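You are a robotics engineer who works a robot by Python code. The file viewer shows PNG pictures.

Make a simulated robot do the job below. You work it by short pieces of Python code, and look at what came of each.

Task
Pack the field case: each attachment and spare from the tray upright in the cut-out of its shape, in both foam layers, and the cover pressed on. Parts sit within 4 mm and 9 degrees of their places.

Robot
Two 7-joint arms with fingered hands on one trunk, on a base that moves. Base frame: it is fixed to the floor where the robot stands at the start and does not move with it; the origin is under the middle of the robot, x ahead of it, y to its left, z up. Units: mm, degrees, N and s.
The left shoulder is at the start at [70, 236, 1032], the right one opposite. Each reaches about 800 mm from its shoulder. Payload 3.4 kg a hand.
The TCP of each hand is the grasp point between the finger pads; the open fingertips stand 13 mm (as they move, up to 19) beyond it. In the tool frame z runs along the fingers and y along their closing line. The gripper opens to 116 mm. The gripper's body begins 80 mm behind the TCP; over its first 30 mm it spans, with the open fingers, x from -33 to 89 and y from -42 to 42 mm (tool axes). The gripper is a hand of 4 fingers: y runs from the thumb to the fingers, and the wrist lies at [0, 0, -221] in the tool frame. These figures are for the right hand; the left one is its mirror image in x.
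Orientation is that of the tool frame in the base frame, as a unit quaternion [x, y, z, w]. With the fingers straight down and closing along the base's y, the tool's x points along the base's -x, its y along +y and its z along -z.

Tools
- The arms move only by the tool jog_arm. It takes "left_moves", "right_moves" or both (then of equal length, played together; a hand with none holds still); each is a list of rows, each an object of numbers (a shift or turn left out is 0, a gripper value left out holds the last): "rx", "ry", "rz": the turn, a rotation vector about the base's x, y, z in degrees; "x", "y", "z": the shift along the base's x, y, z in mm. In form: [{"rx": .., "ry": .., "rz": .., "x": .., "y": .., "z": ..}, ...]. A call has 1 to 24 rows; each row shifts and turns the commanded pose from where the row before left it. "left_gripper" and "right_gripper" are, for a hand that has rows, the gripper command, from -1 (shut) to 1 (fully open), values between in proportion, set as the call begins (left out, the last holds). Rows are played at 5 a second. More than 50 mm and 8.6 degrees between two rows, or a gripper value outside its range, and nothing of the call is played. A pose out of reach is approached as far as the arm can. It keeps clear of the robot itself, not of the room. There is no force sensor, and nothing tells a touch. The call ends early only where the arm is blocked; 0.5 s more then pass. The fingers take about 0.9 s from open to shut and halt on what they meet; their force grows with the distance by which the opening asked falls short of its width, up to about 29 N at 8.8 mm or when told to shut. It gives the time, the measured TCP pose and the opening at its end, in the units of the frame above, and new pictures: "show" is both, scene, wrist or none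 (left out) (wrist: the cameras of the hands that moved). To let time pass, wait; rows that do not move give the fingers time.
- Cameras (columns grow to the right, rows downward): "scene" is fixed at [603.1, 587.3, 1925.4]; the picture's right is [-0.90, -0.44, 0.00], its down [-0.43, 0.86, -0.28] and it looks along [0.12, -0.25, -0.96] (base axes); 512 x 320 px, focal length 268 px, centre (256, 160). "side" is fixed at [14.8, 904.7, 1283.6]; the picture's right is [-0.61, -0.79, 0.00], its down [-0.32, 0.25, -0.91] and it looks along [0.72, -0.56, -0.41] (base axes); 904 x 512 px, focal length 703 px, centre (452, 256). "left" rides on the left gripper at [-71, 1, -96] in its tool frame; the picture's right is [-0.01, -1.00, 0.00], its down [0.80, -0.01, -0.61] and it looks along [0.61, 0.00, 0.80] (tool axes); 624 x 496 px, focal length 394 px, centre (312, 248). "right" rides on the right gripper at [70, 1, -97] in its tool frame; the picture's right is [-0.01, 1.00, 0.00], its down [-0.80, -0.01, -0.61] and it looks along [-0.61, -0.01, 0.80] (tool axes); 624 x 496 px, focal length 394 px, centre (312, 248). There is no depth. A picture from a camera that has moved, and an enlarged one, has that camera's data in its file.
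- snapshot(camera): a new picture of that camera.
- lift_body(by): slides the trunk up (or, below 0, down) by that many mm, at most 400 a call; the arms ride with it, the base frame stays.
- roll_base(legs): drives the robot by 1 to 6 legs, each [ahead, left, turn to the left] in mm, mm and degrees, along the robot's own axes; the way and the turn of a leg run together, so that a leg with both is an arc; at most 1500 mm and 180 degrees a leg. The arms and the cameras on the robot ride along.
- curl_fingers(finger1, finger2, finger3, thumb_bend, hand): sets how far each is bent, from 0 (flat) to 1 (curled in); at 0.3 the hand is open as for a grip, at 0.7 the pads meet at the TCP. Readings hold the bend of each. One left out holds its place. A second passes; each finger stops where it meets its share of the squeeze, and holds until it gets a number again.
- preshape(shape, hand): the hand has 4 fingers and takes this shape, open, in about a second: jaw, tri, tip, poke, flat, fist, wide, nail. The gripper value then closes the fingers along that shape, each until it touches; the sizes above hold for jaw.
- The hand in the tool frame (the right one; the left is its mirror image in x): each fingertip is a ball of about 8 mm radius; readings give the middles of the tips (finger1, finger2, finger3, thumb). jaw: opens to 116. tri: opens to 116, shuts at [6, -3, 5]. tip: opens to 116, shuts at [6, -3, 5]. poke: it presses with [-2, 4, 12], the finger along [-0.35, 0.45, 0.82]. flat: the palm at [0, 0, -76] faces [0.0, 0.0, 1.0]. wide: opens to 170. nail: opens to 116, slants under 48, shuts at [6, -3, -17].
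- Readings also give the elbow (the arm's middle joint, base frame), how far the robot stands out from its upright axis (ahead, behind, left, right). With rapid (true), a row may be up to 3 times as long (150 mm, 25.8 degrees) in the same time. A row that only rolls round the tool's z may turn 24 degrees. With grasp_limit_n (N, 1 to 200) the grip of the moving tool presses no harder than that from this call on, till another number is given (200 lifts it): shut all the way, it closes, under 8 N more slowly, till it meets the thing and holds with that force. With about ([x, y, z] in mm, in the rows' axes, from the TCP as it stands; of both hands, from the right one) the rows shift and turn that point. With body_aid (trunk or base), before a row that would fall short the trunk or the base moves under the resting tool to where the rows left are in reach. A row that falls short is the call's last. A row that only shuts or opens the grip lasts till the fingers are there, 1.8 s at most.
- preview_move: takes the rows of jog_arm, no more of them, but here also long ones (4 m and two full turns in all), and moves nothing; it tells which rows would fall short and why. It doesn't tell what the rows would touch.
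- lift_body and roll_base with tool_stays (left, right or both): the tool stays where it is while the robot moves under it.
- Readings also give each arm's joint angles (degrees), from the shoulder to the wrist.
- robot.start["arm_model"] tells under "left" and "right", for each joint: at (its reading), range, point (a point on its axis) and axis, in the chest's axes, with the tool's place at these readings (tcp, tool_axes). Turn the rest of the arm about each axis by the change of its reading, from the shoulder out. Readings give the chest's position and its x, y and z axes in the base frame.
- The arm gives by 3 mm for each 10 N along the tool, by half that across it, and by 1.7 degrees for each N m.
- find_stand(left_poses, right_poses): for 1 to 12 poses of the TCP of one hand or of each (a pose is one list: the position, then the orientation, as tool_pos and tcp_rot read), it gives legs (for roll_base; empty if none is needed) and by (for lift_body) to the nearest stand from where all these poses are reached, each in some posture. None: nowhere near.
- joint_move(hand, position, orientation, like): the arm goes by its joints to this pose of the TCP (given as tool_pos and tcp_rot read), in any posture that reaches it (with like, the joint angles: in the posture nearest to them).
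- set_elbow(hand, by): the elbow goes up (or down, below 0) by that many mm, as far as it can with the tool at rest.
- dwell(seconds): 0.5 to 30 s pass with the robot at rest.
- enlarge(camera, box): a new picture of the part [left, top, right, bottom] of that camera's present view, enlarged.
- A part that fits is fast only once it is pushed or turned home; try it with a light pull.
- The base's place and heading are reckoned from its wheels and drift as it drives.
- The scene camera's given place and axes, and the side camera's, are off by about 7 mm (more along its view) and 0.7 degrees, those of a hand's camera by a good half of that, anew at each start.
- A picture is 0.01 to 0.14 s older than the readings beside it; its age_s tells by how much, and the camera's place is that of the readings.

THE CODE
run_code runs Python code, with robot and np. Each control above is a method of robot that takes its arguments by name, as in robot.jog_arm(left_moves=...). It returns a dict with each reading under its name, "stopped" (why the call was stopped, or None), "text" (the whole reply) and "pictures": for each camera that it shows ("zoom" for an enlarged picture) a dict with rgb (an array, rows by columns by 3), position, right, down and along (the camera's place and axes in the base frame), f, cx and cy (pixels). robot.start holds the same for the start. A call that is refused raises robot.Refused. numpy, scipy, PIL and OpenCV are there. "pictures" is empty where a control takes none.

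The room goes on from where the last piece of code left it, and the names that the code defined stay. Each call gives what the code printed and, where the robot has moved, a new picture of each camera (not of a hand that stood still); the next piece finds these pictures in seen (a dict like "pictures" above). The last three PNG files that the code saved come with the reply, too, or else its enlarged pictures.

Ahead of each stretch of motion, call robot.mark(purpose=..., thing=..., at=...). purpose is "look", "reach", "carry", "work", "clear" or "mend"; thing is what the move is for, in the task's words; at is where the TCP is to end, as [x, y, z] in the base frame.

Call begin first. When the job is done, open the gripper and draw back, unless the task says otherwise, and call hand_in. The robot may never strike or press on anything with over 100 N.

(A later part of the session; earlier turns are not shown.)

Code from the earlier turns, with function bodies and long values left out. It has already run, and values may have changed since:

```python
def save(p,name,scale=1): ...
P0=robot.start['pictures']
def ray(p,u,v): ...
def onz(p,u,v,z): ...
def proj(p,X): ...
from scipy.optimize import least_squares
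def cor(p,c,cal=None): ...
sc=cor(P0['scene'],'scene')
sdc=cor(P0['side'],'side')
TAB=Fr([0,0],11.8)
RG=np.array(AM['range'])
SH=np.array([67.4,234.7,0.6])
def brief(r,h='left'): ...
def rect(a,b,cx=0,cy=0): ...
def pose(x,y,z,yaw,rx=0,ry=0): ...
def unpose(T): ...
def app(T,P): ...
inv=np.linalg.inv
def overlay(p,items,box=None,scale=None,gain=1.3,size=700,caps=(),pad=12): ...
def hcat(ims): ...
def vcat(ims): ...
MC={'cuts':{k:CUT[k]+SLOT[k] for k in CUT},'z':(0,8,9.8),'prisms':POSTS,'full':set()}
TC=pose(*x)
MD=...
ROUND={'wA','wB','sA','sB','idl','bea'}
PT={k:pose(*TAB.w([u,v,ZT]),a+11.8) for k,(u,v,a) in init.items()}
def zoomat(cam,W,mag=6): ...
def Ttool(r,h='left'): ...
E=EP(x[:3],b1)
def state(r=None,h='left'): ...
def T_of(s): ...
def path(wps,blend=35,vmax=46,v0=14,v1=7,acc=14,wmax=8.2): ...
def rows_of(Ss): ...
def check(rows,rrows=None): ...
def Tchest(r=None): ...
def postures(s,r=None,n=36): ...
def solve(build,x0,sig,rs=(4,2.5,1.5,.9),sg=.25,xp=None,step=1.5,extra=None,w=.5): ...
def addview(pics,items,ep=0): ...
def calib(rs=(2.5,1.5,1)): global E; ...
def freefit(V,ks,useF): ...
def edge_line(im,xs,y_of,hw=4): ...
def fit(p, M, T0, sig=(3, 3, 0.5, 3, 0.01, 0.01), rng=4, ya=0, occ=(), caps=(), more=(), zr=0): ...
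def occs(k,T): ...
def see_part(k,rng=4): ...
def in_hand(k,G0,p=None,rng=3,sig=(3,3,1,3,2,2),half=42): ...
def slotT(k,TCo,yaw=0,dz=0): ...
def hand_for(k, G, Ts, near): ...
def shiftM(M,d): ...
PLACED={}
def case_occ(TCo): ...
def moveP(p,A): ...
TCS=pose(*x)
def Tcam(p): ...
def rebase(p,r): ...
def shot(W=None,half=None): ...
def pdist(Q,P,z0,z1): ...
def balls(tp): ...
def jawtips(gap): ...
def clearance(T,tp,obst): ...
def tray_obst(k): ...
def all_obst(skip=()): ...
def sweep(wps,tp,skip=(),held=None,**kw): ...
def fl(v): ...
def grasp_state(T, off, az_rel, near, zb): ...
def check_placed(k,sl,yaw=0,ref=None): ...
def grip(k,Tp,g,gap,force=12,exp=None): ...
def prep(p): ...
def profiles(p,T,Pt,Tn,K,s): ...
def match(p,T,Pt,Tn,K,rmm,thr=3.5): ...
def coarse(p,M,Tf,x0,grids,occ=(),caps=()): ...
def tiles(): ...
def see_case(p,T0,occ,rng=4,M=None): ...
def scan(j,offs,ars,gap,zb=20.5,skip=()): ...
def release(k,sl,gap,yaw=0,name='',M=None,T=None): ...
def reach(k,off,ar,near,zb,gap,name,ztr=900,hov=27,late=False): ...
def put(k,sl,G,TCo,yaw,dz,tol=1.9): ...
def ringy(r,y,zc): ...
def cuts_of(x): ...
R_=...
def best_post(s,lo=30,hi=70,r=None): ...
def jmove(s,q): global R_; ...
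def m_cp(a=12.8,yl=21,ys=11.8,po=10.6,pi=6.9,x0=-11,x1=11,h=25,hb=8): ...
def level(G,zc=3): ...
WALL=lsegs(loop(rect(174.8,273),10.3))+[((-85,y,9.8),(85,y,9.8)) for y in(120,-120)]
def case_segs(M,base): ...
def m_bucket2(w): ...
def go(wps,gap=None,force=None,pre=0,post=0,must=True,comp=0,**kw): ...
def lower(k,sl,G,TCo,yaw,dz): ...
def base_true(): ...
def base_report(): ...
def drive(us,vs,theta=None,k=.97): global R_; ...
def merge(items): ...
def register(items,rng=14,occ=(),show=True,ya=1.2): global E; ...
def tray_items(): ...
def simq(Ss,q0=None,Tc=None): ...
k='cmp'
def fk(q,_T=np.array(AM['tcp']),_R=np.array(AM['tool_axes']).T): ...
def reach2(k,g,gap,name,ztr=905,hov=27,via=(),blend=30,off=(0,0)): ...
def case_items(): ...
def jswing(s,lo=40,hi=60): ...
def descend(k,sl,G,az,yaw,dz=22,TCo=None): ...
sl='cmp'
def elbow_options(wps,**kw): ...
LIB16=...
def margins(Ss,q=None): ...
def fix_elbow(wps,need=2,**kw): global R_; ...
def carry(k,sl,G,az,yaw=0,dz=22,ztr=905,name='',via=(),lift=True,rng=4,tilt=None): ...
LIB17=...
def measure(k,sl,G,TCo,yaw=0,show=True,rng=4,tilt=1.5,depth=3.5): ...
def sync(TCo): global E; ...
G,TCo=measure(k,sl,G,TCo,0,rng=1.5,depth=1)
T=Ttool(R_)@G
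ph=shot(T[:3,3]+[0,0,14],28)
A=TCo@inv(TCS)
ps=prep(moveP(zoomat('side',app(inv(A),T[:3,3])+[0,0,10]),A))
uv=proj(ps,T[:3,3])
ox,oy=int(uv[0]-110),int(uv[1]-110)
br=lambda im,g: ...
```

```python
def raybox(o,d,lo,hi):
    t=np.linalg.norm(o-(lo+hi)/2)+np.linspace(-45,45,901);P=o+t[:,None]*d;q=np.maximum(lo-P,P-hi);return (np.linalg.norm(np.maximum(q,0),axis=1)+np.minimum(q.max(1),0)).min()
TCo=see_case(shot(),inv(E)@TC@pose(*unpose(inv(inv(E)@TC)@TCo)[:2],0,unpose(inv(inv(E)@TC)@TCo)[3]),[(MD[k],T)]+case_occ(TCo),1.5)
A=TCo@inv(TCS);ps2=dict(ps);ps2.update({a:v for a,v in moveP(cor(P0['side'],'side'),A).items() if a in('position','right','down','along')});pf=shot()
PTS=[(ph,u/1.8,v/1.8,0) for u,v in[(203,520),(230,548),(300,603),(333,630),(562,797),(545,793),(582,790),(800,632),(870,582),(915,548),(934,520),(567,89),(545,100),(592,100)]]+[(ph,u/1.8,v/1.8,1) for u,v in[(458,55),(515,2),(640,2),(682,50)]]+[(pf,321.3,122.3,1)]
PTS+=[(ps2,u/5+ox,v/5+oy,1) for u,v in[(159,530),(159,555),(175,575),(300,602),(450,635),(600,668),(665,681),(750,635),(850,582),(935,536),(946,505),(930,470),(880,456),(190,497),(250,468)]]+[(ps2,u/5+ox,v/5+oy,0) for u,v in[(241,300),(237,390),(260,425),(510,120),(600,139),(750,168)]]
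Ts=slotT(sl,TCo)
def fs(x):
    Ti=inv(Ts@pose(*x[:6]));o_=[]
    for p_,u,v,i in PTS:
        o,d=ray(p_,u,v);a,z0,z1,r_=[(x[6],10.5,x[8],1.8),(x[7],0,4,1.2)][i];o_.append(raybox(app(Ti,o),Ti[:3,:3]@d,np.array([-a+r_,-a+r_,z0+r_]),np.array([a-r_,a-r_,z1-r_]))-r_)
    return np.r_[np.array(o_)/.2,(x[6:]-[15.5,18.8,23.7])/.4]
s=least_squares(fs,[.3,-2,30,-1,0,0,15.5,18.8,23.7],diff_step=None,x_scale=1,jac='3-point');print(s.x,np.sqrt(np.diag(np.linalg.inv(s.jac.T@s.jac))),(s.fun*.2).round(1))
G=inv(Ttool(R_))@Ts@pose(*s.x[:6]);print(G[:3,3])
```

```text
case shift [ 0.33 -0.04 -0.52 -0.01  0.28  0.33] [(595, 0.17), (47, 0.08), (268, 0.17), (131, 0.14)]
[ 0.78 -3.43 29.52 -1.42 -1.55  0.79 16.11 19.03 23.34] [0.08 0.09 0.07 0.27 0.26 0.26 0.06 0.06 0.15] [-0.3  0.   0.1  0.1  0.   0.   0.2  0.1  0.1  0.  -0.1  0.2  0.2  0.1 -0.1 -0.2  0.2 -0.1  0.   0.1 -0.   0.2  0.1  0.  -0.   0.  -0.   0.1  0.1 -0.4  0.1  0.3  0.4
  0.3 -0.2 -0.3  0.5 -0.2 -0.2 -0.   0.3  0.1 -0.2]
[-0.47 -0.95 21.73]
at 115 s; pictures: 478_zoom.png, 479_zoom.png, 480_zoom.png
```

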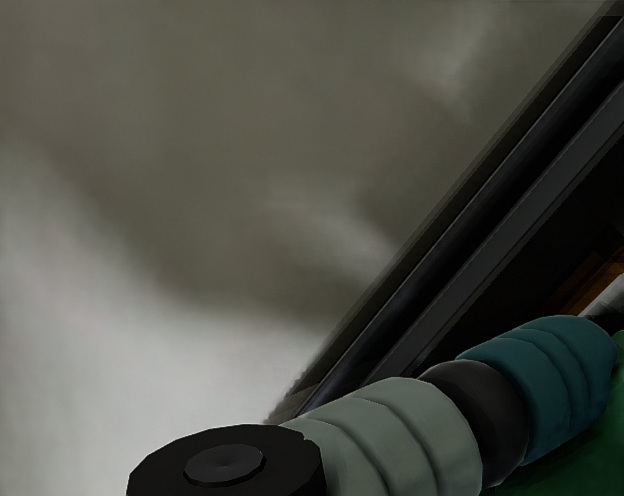

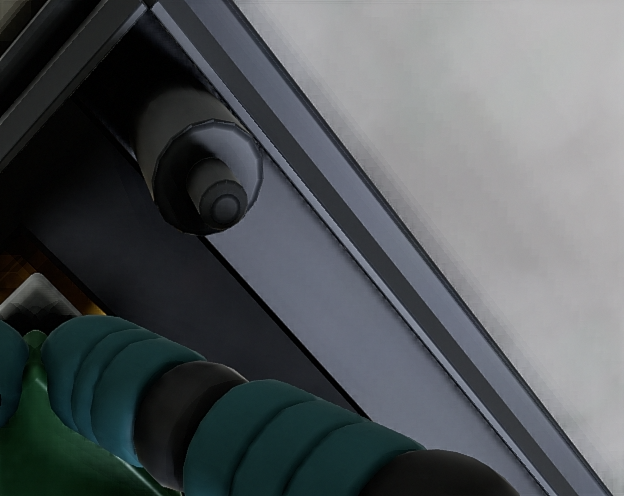

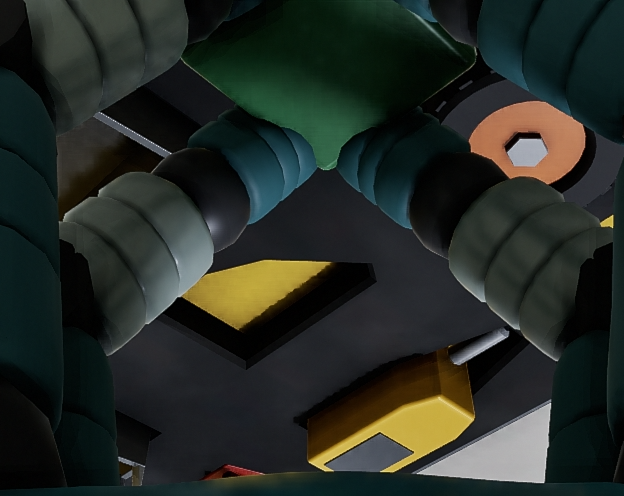

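```python
MD['cmp']={'prisms':[(rect(37.6,37.6),0.2,3.8,''),(rect(31.3,31.3),11,23.0,'')],'h':24}
def measure2(k,sl,G,TCo,yaw=0,rng=2):
    # part taken as unmoved in the hand; the case is measured anew
    T=Ttool(R_)@G;pf=shot();oc=case_occ(TCo);TCo=see_case(pf,TCo,[(MD[k],T)]+oc,rng);A=TCo@inv(TCS);ps=prep(moveP(zoomat('side',app(inv(A),T[:3,3])+[0,0,10]),A))
    ocs=oc+[({'prisms':[(rect(190,290),-10,9.3,'')]+MC['prisms']},TCo)];caps=[(a,b,r-.9) for a,b,r in pf['caps']];print('part in slot',unpose(inv(slotT(sl,TCo,yaw))@T))
    save(hcat([overlay(pf,[(MC,TCo,[(MD[k],T)]+oc),(MD[k],T,())],caps=caps,box=[200,60,440,300],scale=2.4,gain=1.8),overlay(ps,[(MD[k],T,ocs),(MC,TCo,[(MD[k],T)]+oc)],caps=caps,size=640,pad=40,gain=1.9)]),'a.png');return TCo
h=hand_for(k,level(G),slotT(sl,TCo,0,12.5),state()[3]);go([h],v0=6,acc=3,v1=3,vmax=8,comp=.45)
TCo=measure2(k,sl,G,TCo)
```

```text
rows 4 err [-0.5  0.3 -0.7 -0.3 -0.1  0.1] gap 8.9 q [  45   27  -38   62 -137   92  -74] elbz 1080 chest 1242
case shift [-1.45  0.54 -1.19 -0.13  0.07  0.09] [(593, 0.13), (37, 0.08), (226, 0.13), (161, 0.22)]
part in slot [-0.05 -0.1  13.   -0.21 -1.63  1.23]
at 117 s; pictures: scene, left, side, a.png
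```

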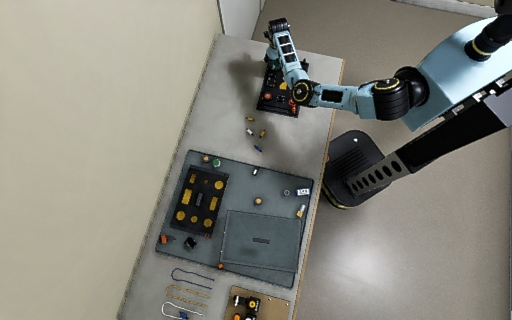

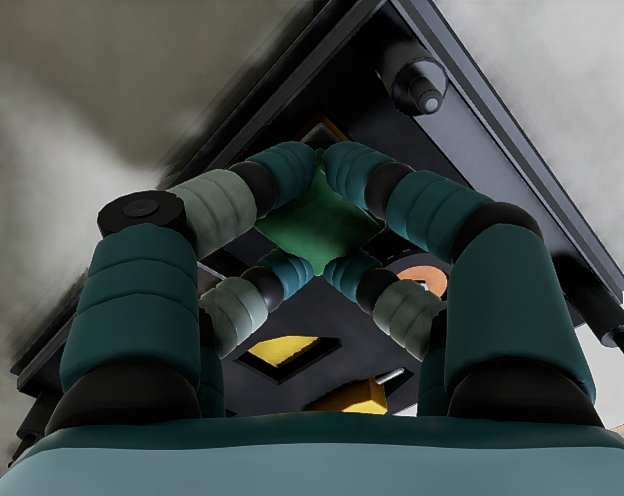

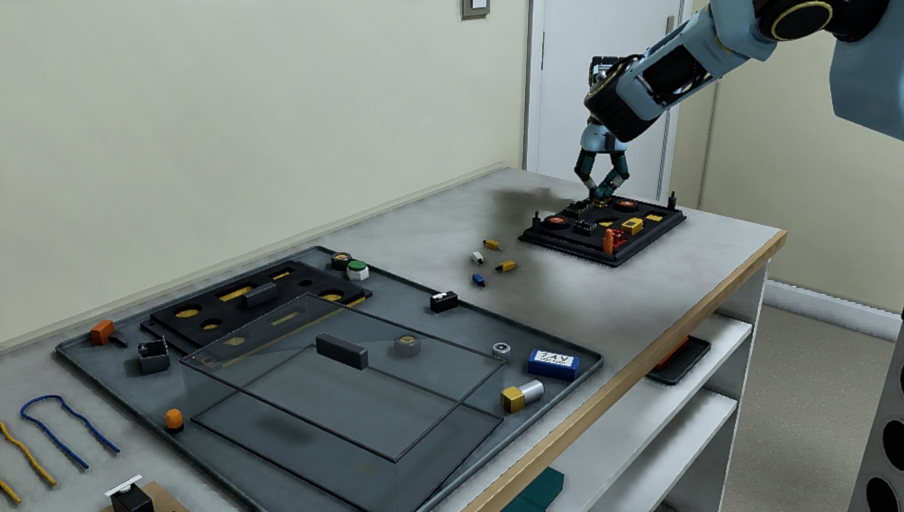

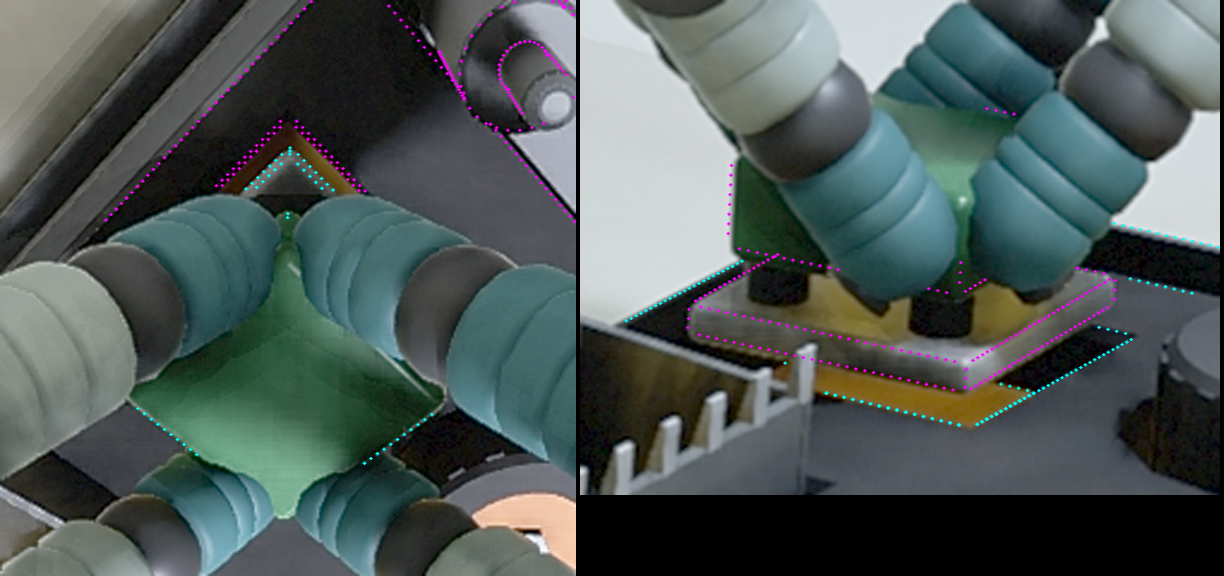

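```python
go([state()-[0,0,11.2,0,0,0]],v0=4,acc=2,v1=3,vmax=5)
TCo=measure2(k,sl,G,TCo)
```

```text
rows 3 err [ 2.9 -0.8 -0.3 -0.1  0.   0.1] gap 9.0 q [  45   26  -38   60 -137   90  -74] elbz 1078 chest 1242
case shift [ 2.3  -0.67 -0.18 -0.07  0.    0.04] [(472, 0.12), (21, 0.09), (197, 0.11), (120, 0.29)]
part in slot [ 0.53 -0.43  1.68 -0.25 -1.58  1.3 ]
at 118 s; pictures: scene, left, side, a.png
```

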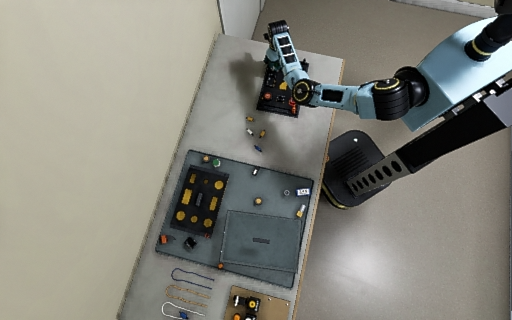

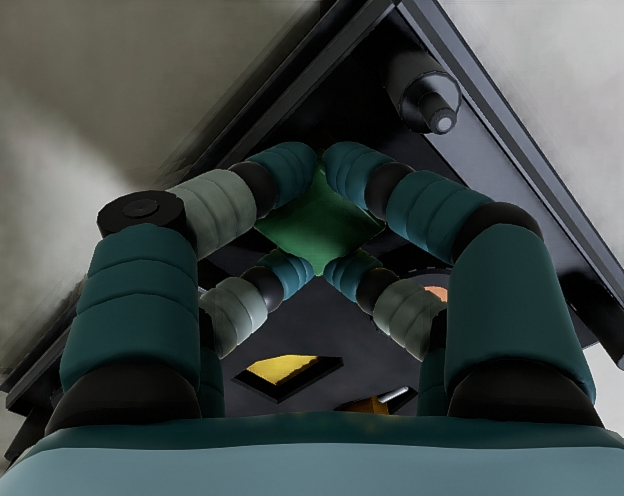

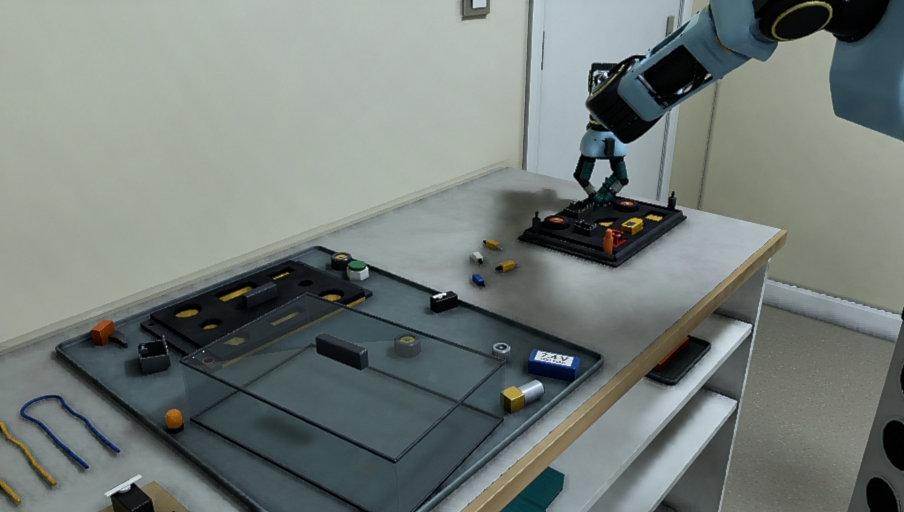

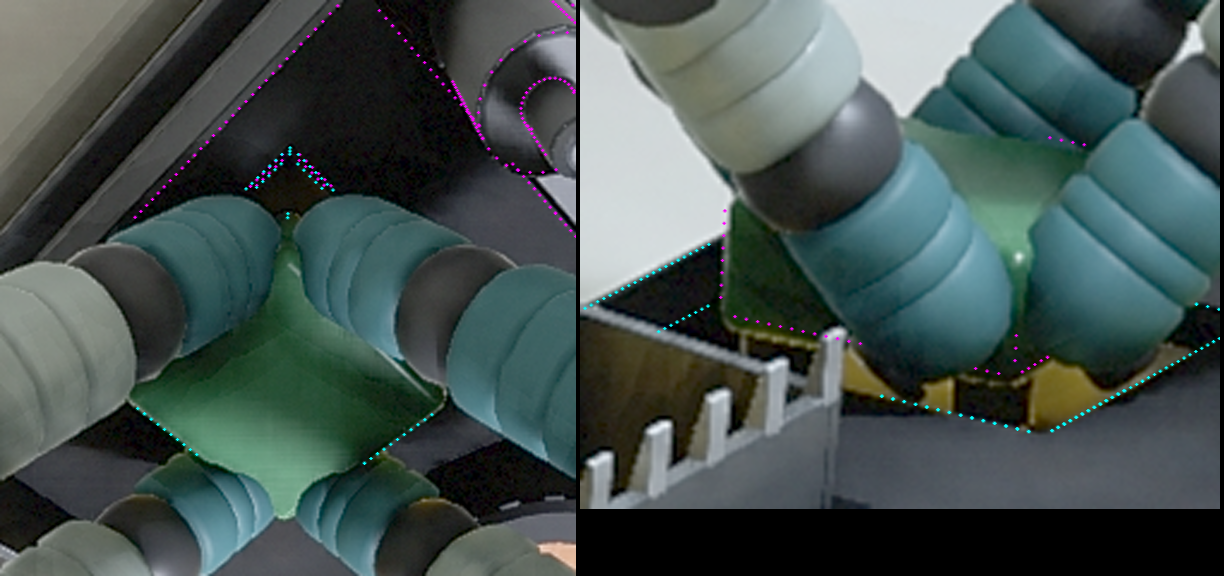

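```python
sync(TCo);base_report()
release(k,sl,19,0,name='compactor in its cut-out');case_segs(MC,WALL)
go([state()+[0,0,80,0,0,0]],v0=14,acc=16,v1=14)
k='mb';robot.mark(purpose='reach',thing='medium bucket',at=fl(app(inv(E),PT[k][:3,3])+[0,0,22]))
drive(455,475,k=1.0);im=register(tray_items(),rng=18,show=False)
save(hcat([im,vcat([check_placed('cmp','cmp'),check_placed('nb','nb',180)])]),'a.png')
for a in(90,-90):
    g=grasp_state(PT[k],(0,0),a,0,22);print(g[3],clearance(T_of(g),jawtips(38),tray_obst(k)))
```

```text
base u,v 231.2 -108.1 theta 45.0 gap to shelves 37.6 shoulder [448.   9.]
  rows 4 err [-1.5  0.8 -1.8  0.  -0.1  0.1] gap 20.6 q [  48   30  -36   71 -134  102  -71] elbz 1093 chest 1240
  leg [-324.3  334.4    0. ]
  stopped None 123.8
  base u,v 237.7 369.8 theta 45.4 gap to shelves 31.0 shoulder [455. 486.]
  register [-4.33 10.6   1.23 -0.03] sd [0.45 0.57 0.12 0.03] [(947, 0.32)]
  base u,v 239.8 358.3 theta 45.4 gap to shelves 29.0 shoulder [457. 474.]
placed cmp [ 1.35 -0.73 -0.34  0.44 -0.74 -1.23] [(124, 0.11), (128, 0.18)]
placed nb [-0.34  0.34 -0.3  -0.13  0.21  1.02] [(132, 0.1), (159, 0.3)]
-10.19256418824665 {'layer': 0.7, 'rim': 23.8, 'rip': 32.3}
169.80743581175335 {'layer': 0.7, 'rim': 23.8, 'rip': 32.3}
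at 124 s; pictures: scene, right, left, side, a.png
```

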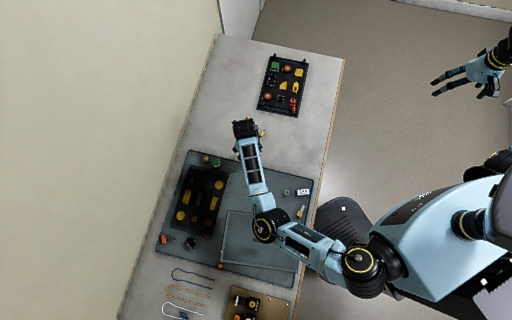

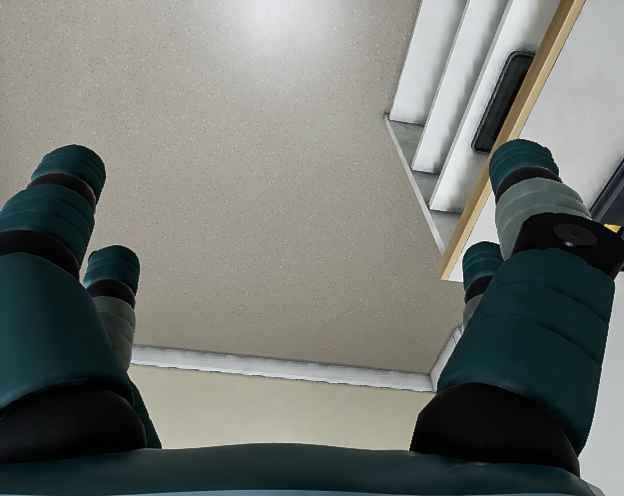

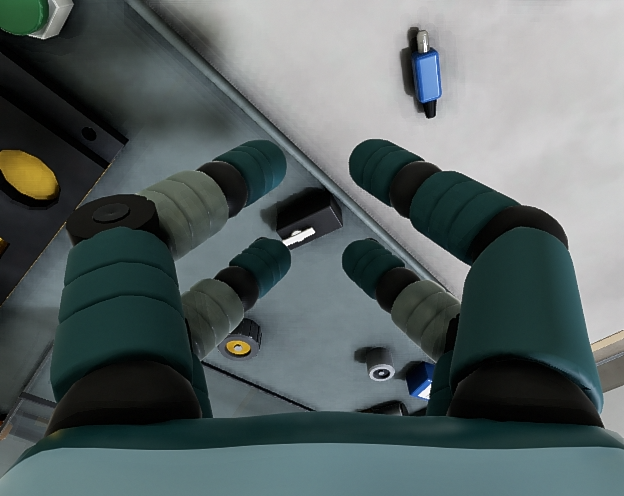

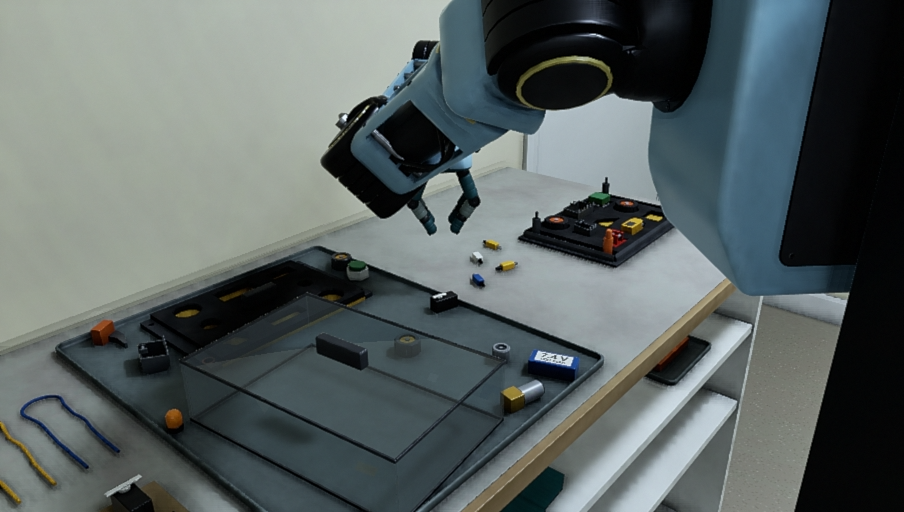

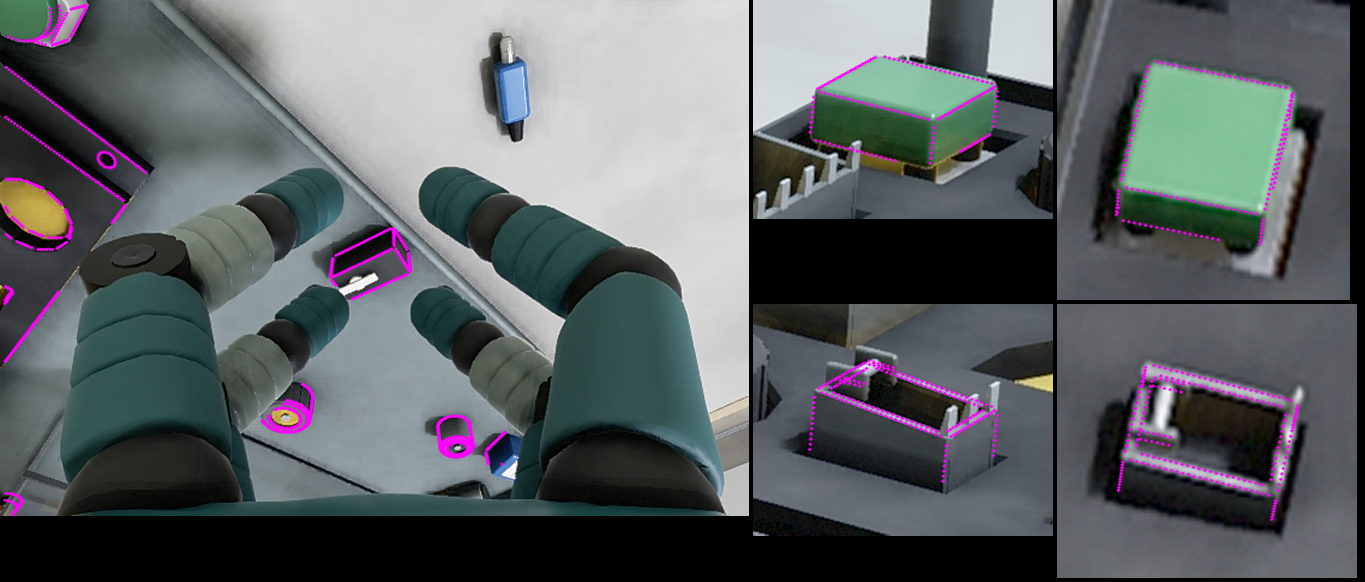

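```python
g=grasp_state(inv(E)@PT[k],(0,0),90,0,22);Tp=reach2(k,g,38,'medium bucket',ztr=903)
```

```text
sweep {'mb': 14.6, 'layer': 25.5, 'cover': 31.7, 'rim': 40.1}
  rows 14 err [ 0.8  0.2 -0.7 -0.3 -0.2  0.1] gap 39.3 q [  15   66   -9   54 -113   82  -96] elbz 1133 chest 1239
part mb shift [ 3.14 -2.09 -0.05  0.4 ] [(257, 0.07)]
  in tool [-2.86 -1.63 48.37]
at 127 s; pictures: scene, left, side, a.png
```

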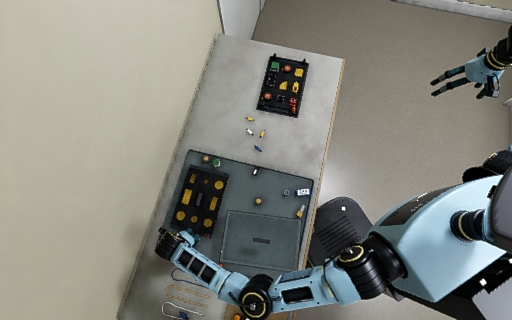

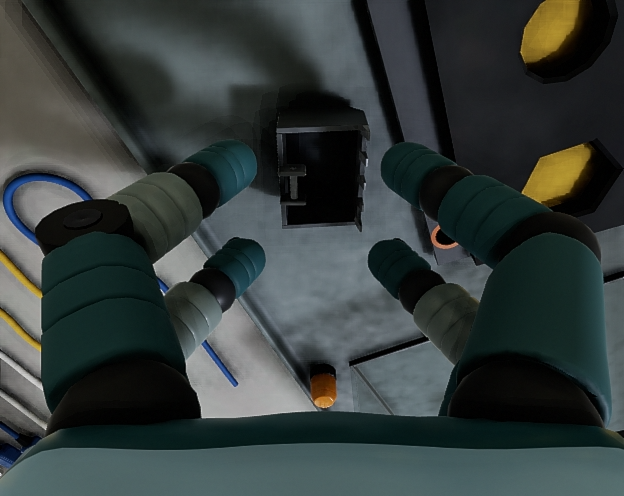

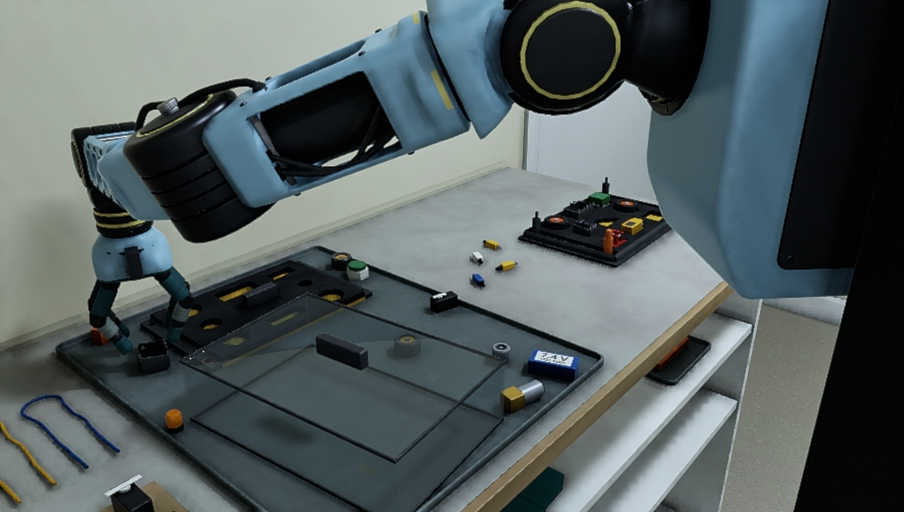

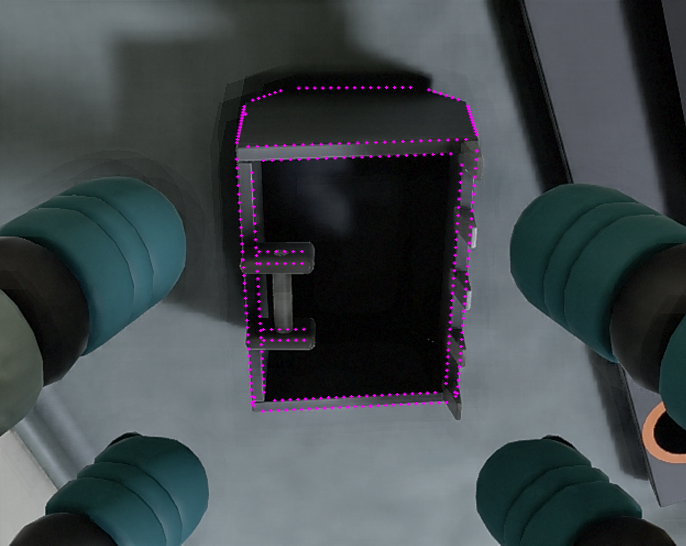

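```python
MD['mb']['segs']=MD['mb']['segs'][:-4]
G=grip(k,Tp,grasp_state(Tp,(0,0),90,0,22),22,exp=(25,34));PT.pop(k);sl='mb'
robot.mark(purpose='carry',thing='medium bucket to its cut-out',at=fl(app(inv(E)@TC,[-58,-80,25])))
go([state()+[0,0,80,0,0,0]],v0=14,acc=16,v1=14)
drive(452,95,k=1.0);im=register(tray_items(),rng=18,occ=[(MD[k],Ttool(R_)@G)],show=False)
G,TCo=carry(k,sl,G,-77,180,dz=26,ztr=905,name='medium bucket to its cut-out',lift=False,rng=7)
```

```text
rows 4 err [-1.7 -0.9  0.5  0.2  0.1 -0.1] gap 39.3 q [  18   62  -12   49 -116   79  -97] elbz 1120 chest 1239
  grip gap 30.1 [[-19.3, 21.1, 3.8], [19.7, 21.8, 4.9], [19.2, -21.8, 4.2], [-17.7, -22.1, 3.7]]
in hand mb shift [-1.71 -0.97  0.21  0.63  0.15 -0.22] sd [0.24 0.16 0.27 0.27 0.4  0.27] [(184, 0.07)] origin in tool [-0.42 -0.51 22.05]
  rows 4 err [ 1.4  0.4 -0.7  0.   0.   0. ] gap 30.0 q [  12   70   -5   60 -110   87  -92] elbz 1154 chest 1239
  leg [ 266.6 -269.8    0. ]
  stopped None 134.3
  base u,v 244.4 -24.5 theta 45.2 gap to shelves 24.3 shoulder [461.  92.]
  register [ 4.32 -7.67  0.34 -0.  ] sd [0.55 0.57 0.15 0.03] [(865, 0.23)]
  base u,v 241.7 -16.2 theta 45.2 gap to shelves 27.1 shoulder [458. 100.]
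  sweep {'case': 15.7, 'in_wA': 21.0, 'in_hm': 32.4, 'in_nb': 48.7}
  rows 16 err [ 0.5  0.2 -1.8  0.1 -0.2 -0. ] gap 30.1 q [  49   18  -51   70 -135   94  -98] elbz 1077 chest 1238
in hand mb shift [-0.08  0.05 -0.43  0.31  0.17  0.04] sd [0.26 0.18 0.24 0.36 0.28 0.68] [(183, 0.08)] origin in tool [-0.35 -0.58 22.48]
case shift [-2.38  0.81 -1.93 -0.04  0.44  0.04] [(510, 0.1), (178, 0.07), (228, 0.12), (95, 0.03)]
part in slot: hand cam [-2.58  1.06 25.7   0.41  0.42 -0.07] with side [-2.77  0.81 25.25  0.37  0.51  0.37] [(199, 0.12), (141, 0.27)]
at 139 s; pictures: scene, right, left, side, a.png
```

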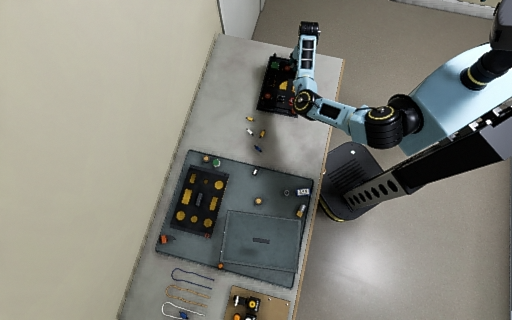

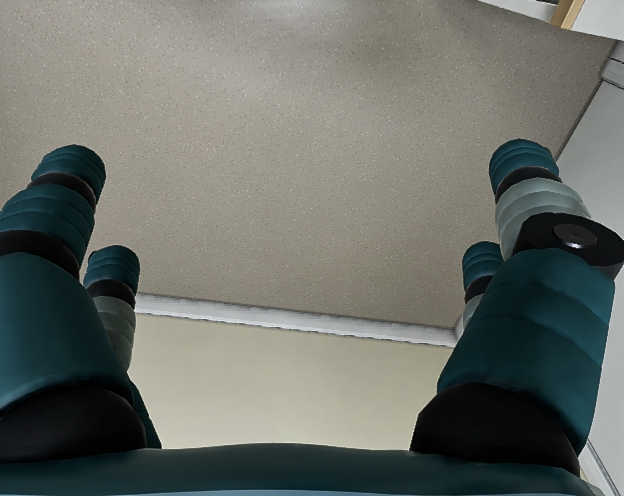

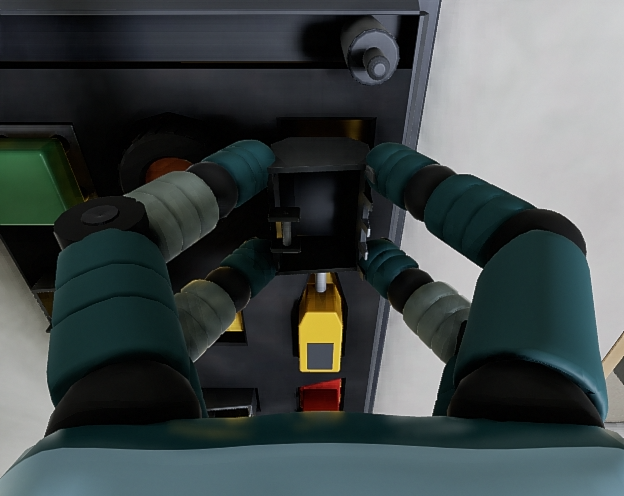

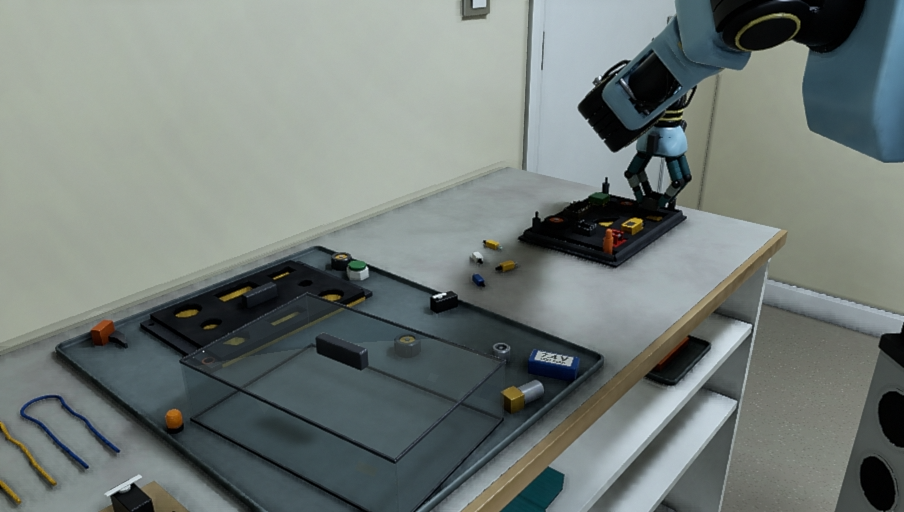

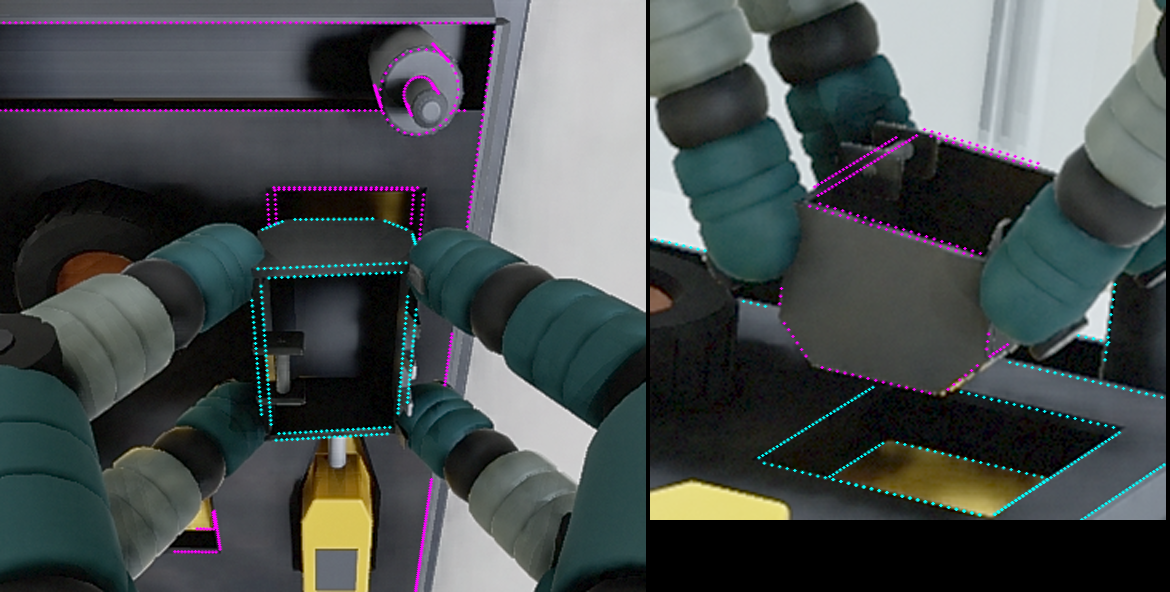

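```python
G,TCo=put(k,sl,G,TCo,180,1.8);sync(TCo);base_report()
print('back edge',[TAB.l(onz(sc,u,v,798)).round() for u,v in((216.5,36),(185,127),(152,225),(121,316))],TAB.l(onz(sdc,250,249,798)).round(),TAB.l(onz(sdc,5,352,798)).round())
def rip_state(T,tilt=4,zc=18.8,px=3):
    a=unpose(T)[3];d=np.radians(a);s=np.r_[0,0,0,a,tilt*-np.cos(d),tilt*-np.sin(d)]   # lean the wrist toward the tooth
    if (T_of(s)[:3,2]@T[:3,1])<0:s[4:]*=-1
    s[:3]=app(T,[px,17,zc])-T_of(s)[:3,:3]@[-19,0,3.5];return s
g=rip_state(PT['rip']);print(g,TAB.l(app(T_of(g),[0,0,-221])),clearance(T_of(g),jawtips(21),tray_obst('rip')),clearance(T_of(g),jawtips(21),{'rip':(MD['rip'],PT['rip'])}))
b_=balls(jawtips(21));print('farthest u',(TAB.l(app(T_of(g),b_[:,:3]))[:,0]+b_[:,3]).max())
g2=rip_state(slotT('rip',TC,0,1.5));oc={j:(MD[j],TC@T) for j,T in PLACED.items()};print(clearance(T_of(g2),jawtips(21),oc),clearance(T_of(g2),[[-19,12,3],[19,5,1],[19,-5,1],[-19,-12,3]],oc))
```

```text
rows 5 err [-0.3  0.9  2.1 -0.   0.   0.2] gap 30.1 q [  47   16  -51   67 -137   92 -100] elbz 1068 chest 1239
in hand mb shift [ 0.03 -0.43  0.68  0.12 -0.03  0.15] sd [0.26 0.19 0.25 0.36 0.25 0.66] [(184, 0.04)] origin in tool [-0.51 -0.45 22.25]
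case shift [-0.14  0.65  1.04  0.07  0.12 -0.05] [(476, 0.09), (154, 0.05), (193, 0.11), (116, 0.04)]
part in slot: hand cam [-0.05  0.08  3.59  0.01 -0.06  0.06] with side [ 0.03 -0.29  3.11  0.1  -0.31 -0.1 ] [(197, 0.07), (99, 0.29)]
  base u,v 244.1 -17.9 theta 45.2 gap to shelves 24.6 shoulder [461.  99.]
back edge [array([1157., -424.,  798.]), array([1155.,   81.,  798.]), array([1149.,  525.,  798.]), array([1146.,  869.,  798.])] [1197.  252.  798.] [1154.  659.  798.]
[926.32 782.98 824.4  -48.2    2.67  -2.98] [1053.51  569.29 1044.86] {'rim': 4.4, 'layer': 28.5, 'cover': 169.3} {'rip': -0.8}
farthest u 1124.6182347222834
{'hm': 3.1, 'nb': 19.5, 'cp': 20.9} {'hm': 3.1, 'nb': 24.1, 'cp': 28.6}
at 140 s; pictures: scene, left, side, a.png
```

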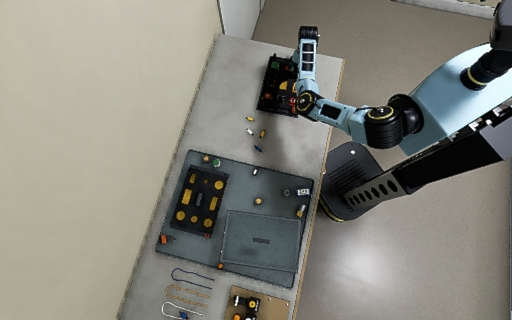

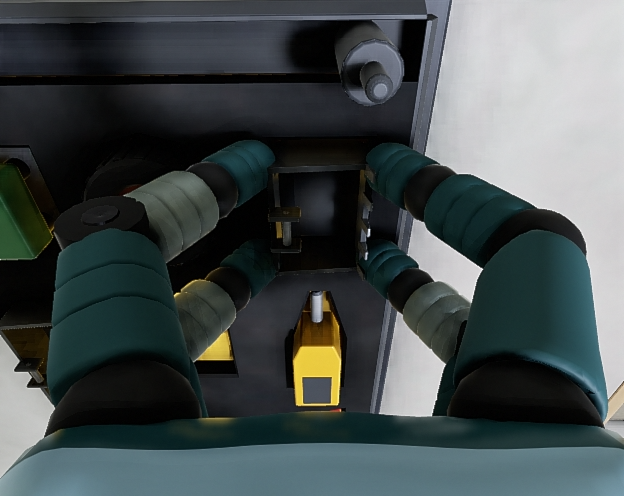

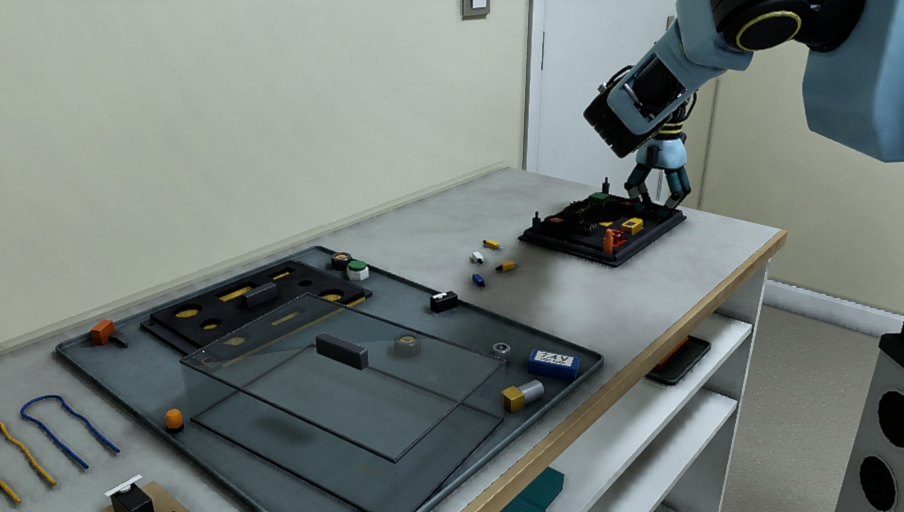

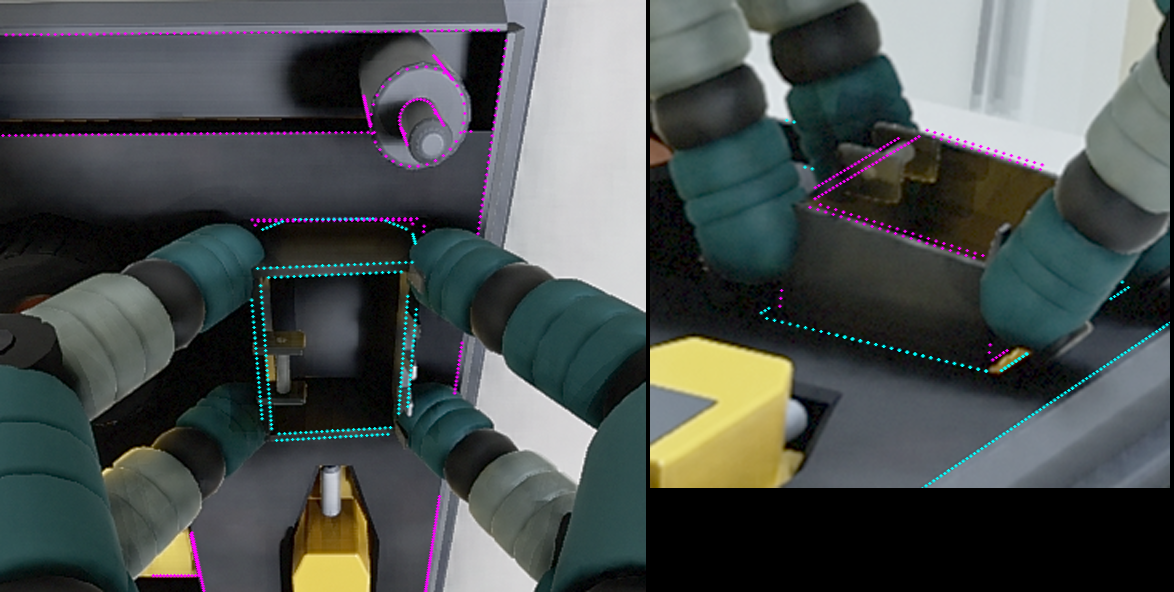

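```python
release(k,sl,38,180,name='medium bucket in its cut-out');case_segs(MC,WALL)
k='rip';robot.mark(purpose='reach',thing='ripper attachment',at=fl(app(inv(E),PT[k][:3,3])+[0,0,22]))
s0=state();tg=app(inv(E),TAB.w([461+490*np.cos(np.radians(17)),99+490*np.sin(np.radians(17)),985]))
wps=[[*s0[:2],915,s0[3]],[*tg,-14]];mg,Q=margins(path([s0]+wps,blend=50));print(mg.round(),Q[-1].round());sweep(wps,jawtips(38),blend=50)
go(wps,blend=50)
R_=robot.lift_body(by=-70);state();brief(R_)
drive(503,505,80,k=.985);register(tray_items(),rng=22,ya=2)
```

```text
[42. 39. 96. 38. 27.  8. 71.] [ -23.   68.   44.   74. -115.  102. -101.]
  sweep {'in_mb': 1.9, 'case': 2.3, 'in_wA': 4.4, 'in_hm': 31.6}
  rows 18 err [-0.4 -0.9 -2.2 -0.3  0.1 -0.4] gap 39.2 q [  18  109  -49   75  -64   68 -101] elbz 1308 chest 1239
t 146.9 stop None tcp [871.2 428.3 915.8] gap 39.2 q [  18.  109.  -48.   75.  -64.   68. -101.] elb [ 580.  419. 1238.] base [248.5, 37.9, -33.8] chest z 1168.4
  leg [-482.6  266.2  -34.8]
  stopped None 150.3
  base u,v 250.0 545.4 theta 80.4 gap to shelves 45.5 shoulder [494. 516.]
  register [-1.77  4.3  -0.06 -0.75] sd [0.52 0.51 0.08 0.02] [(1194, 0.19)]
  base u,v 248.5 531.5 theta 79.7 gap to shelves 45.9 shoulder [493. 505.]
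at 150 s; pictures: scene, right, left, side, r.png
```

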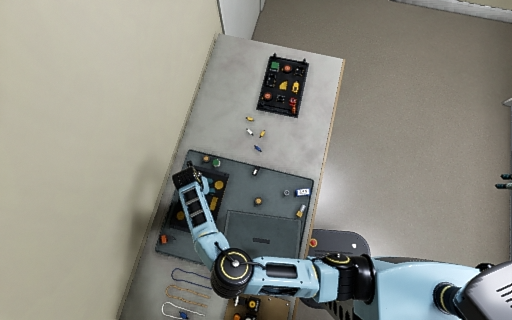

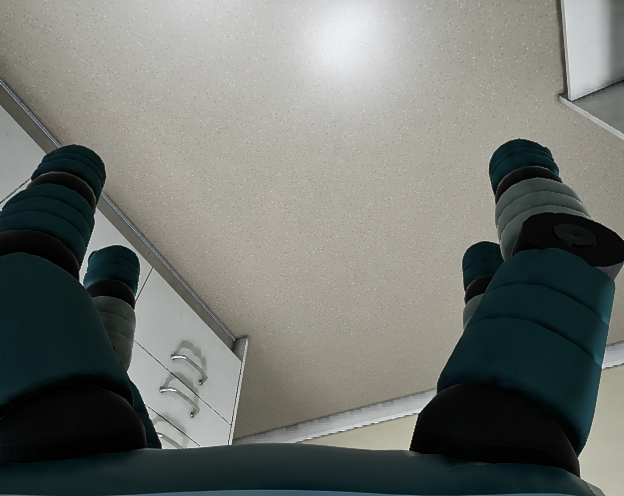

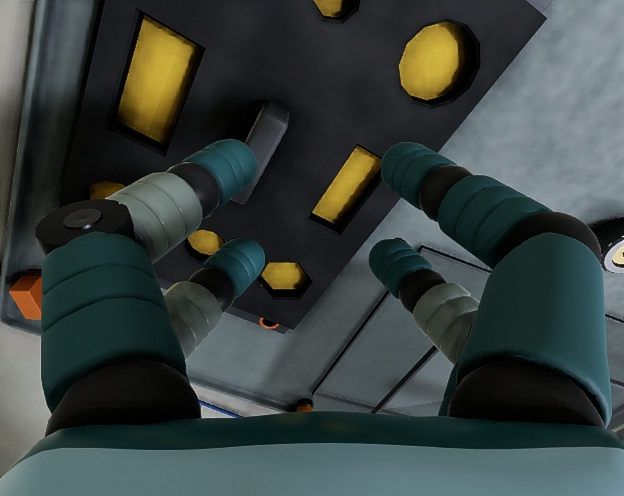

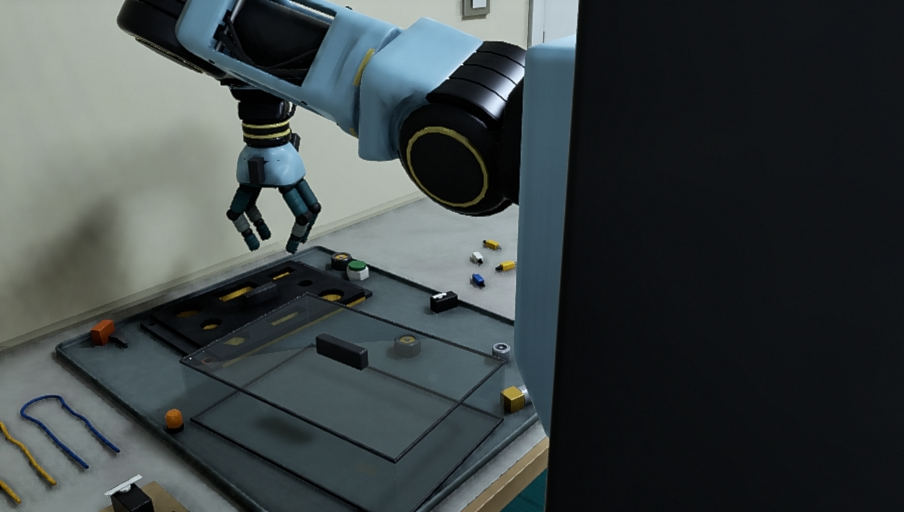

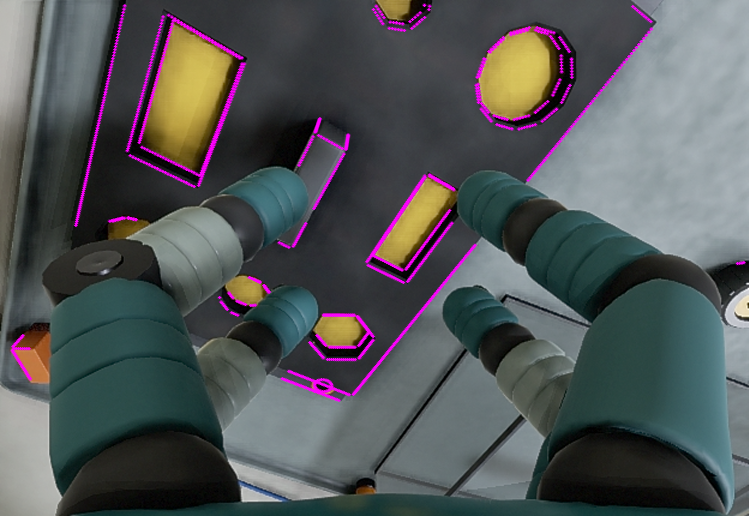

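```python
drive(513,530,k=1.0);register(tray_items(),rng=6,show=False)
g=rip_state(inv(E)@PT[k],3,19.5,3);s0=state();h=g+[0,0,27,0,0,0];wps=[[*h[:2],895,*h[3:]],h,g]
mg,Q=margins(path([s0]+wps,blend=25));print(mg.round(),Q[-1].round(),np.linalg.norm(app(T_of(g),[0,0,-221.4])-app(Tchest(),SH)));print(check(rows_of(path([s0]+wps,blend=25))))
Tp=reach2(k,g,21,'ripper attachment',ztr=893,blend=25)
```

```text
leg [-21.1  24.    0. ]
  stopped None 151.9
  base u,v 265.7 558.2 theta 80.0 gap to shelves 29.1 shoulder [510. 530.]
  register [-0.58  1.73  0.31  0.01] sd [0.55 0.49 0.08 0.03] [(1130, 0.21)]
  base u,v 266.0 556.5 theta 80.0 gap to shelves 28.8 shoulder [511. 529.]
[ 84.  34.  51.  41. 100.  47.  29.] [  34.   99.  -96.   43.  -34.   58. -143.] 559.3247849044009

  sweep {'rip': 15.6, 'rim': 31.8, 'layer': 42.7, 'cover': 94.7}
  rows 9 err [-2.2  1.1 -0.8  0.1 -0.  -0.1] gap 21.1 q [  32  104  -91   48  -38   59 -140] elbz 1202 chest 1168
part rip shift [ 0.72 -3.49  0.23 -0.12] [(173, 0.09)]
  in tool [-21.25 -20.21  48.04]
at 155 s; pictures: scene, right, left, side, a.png
```

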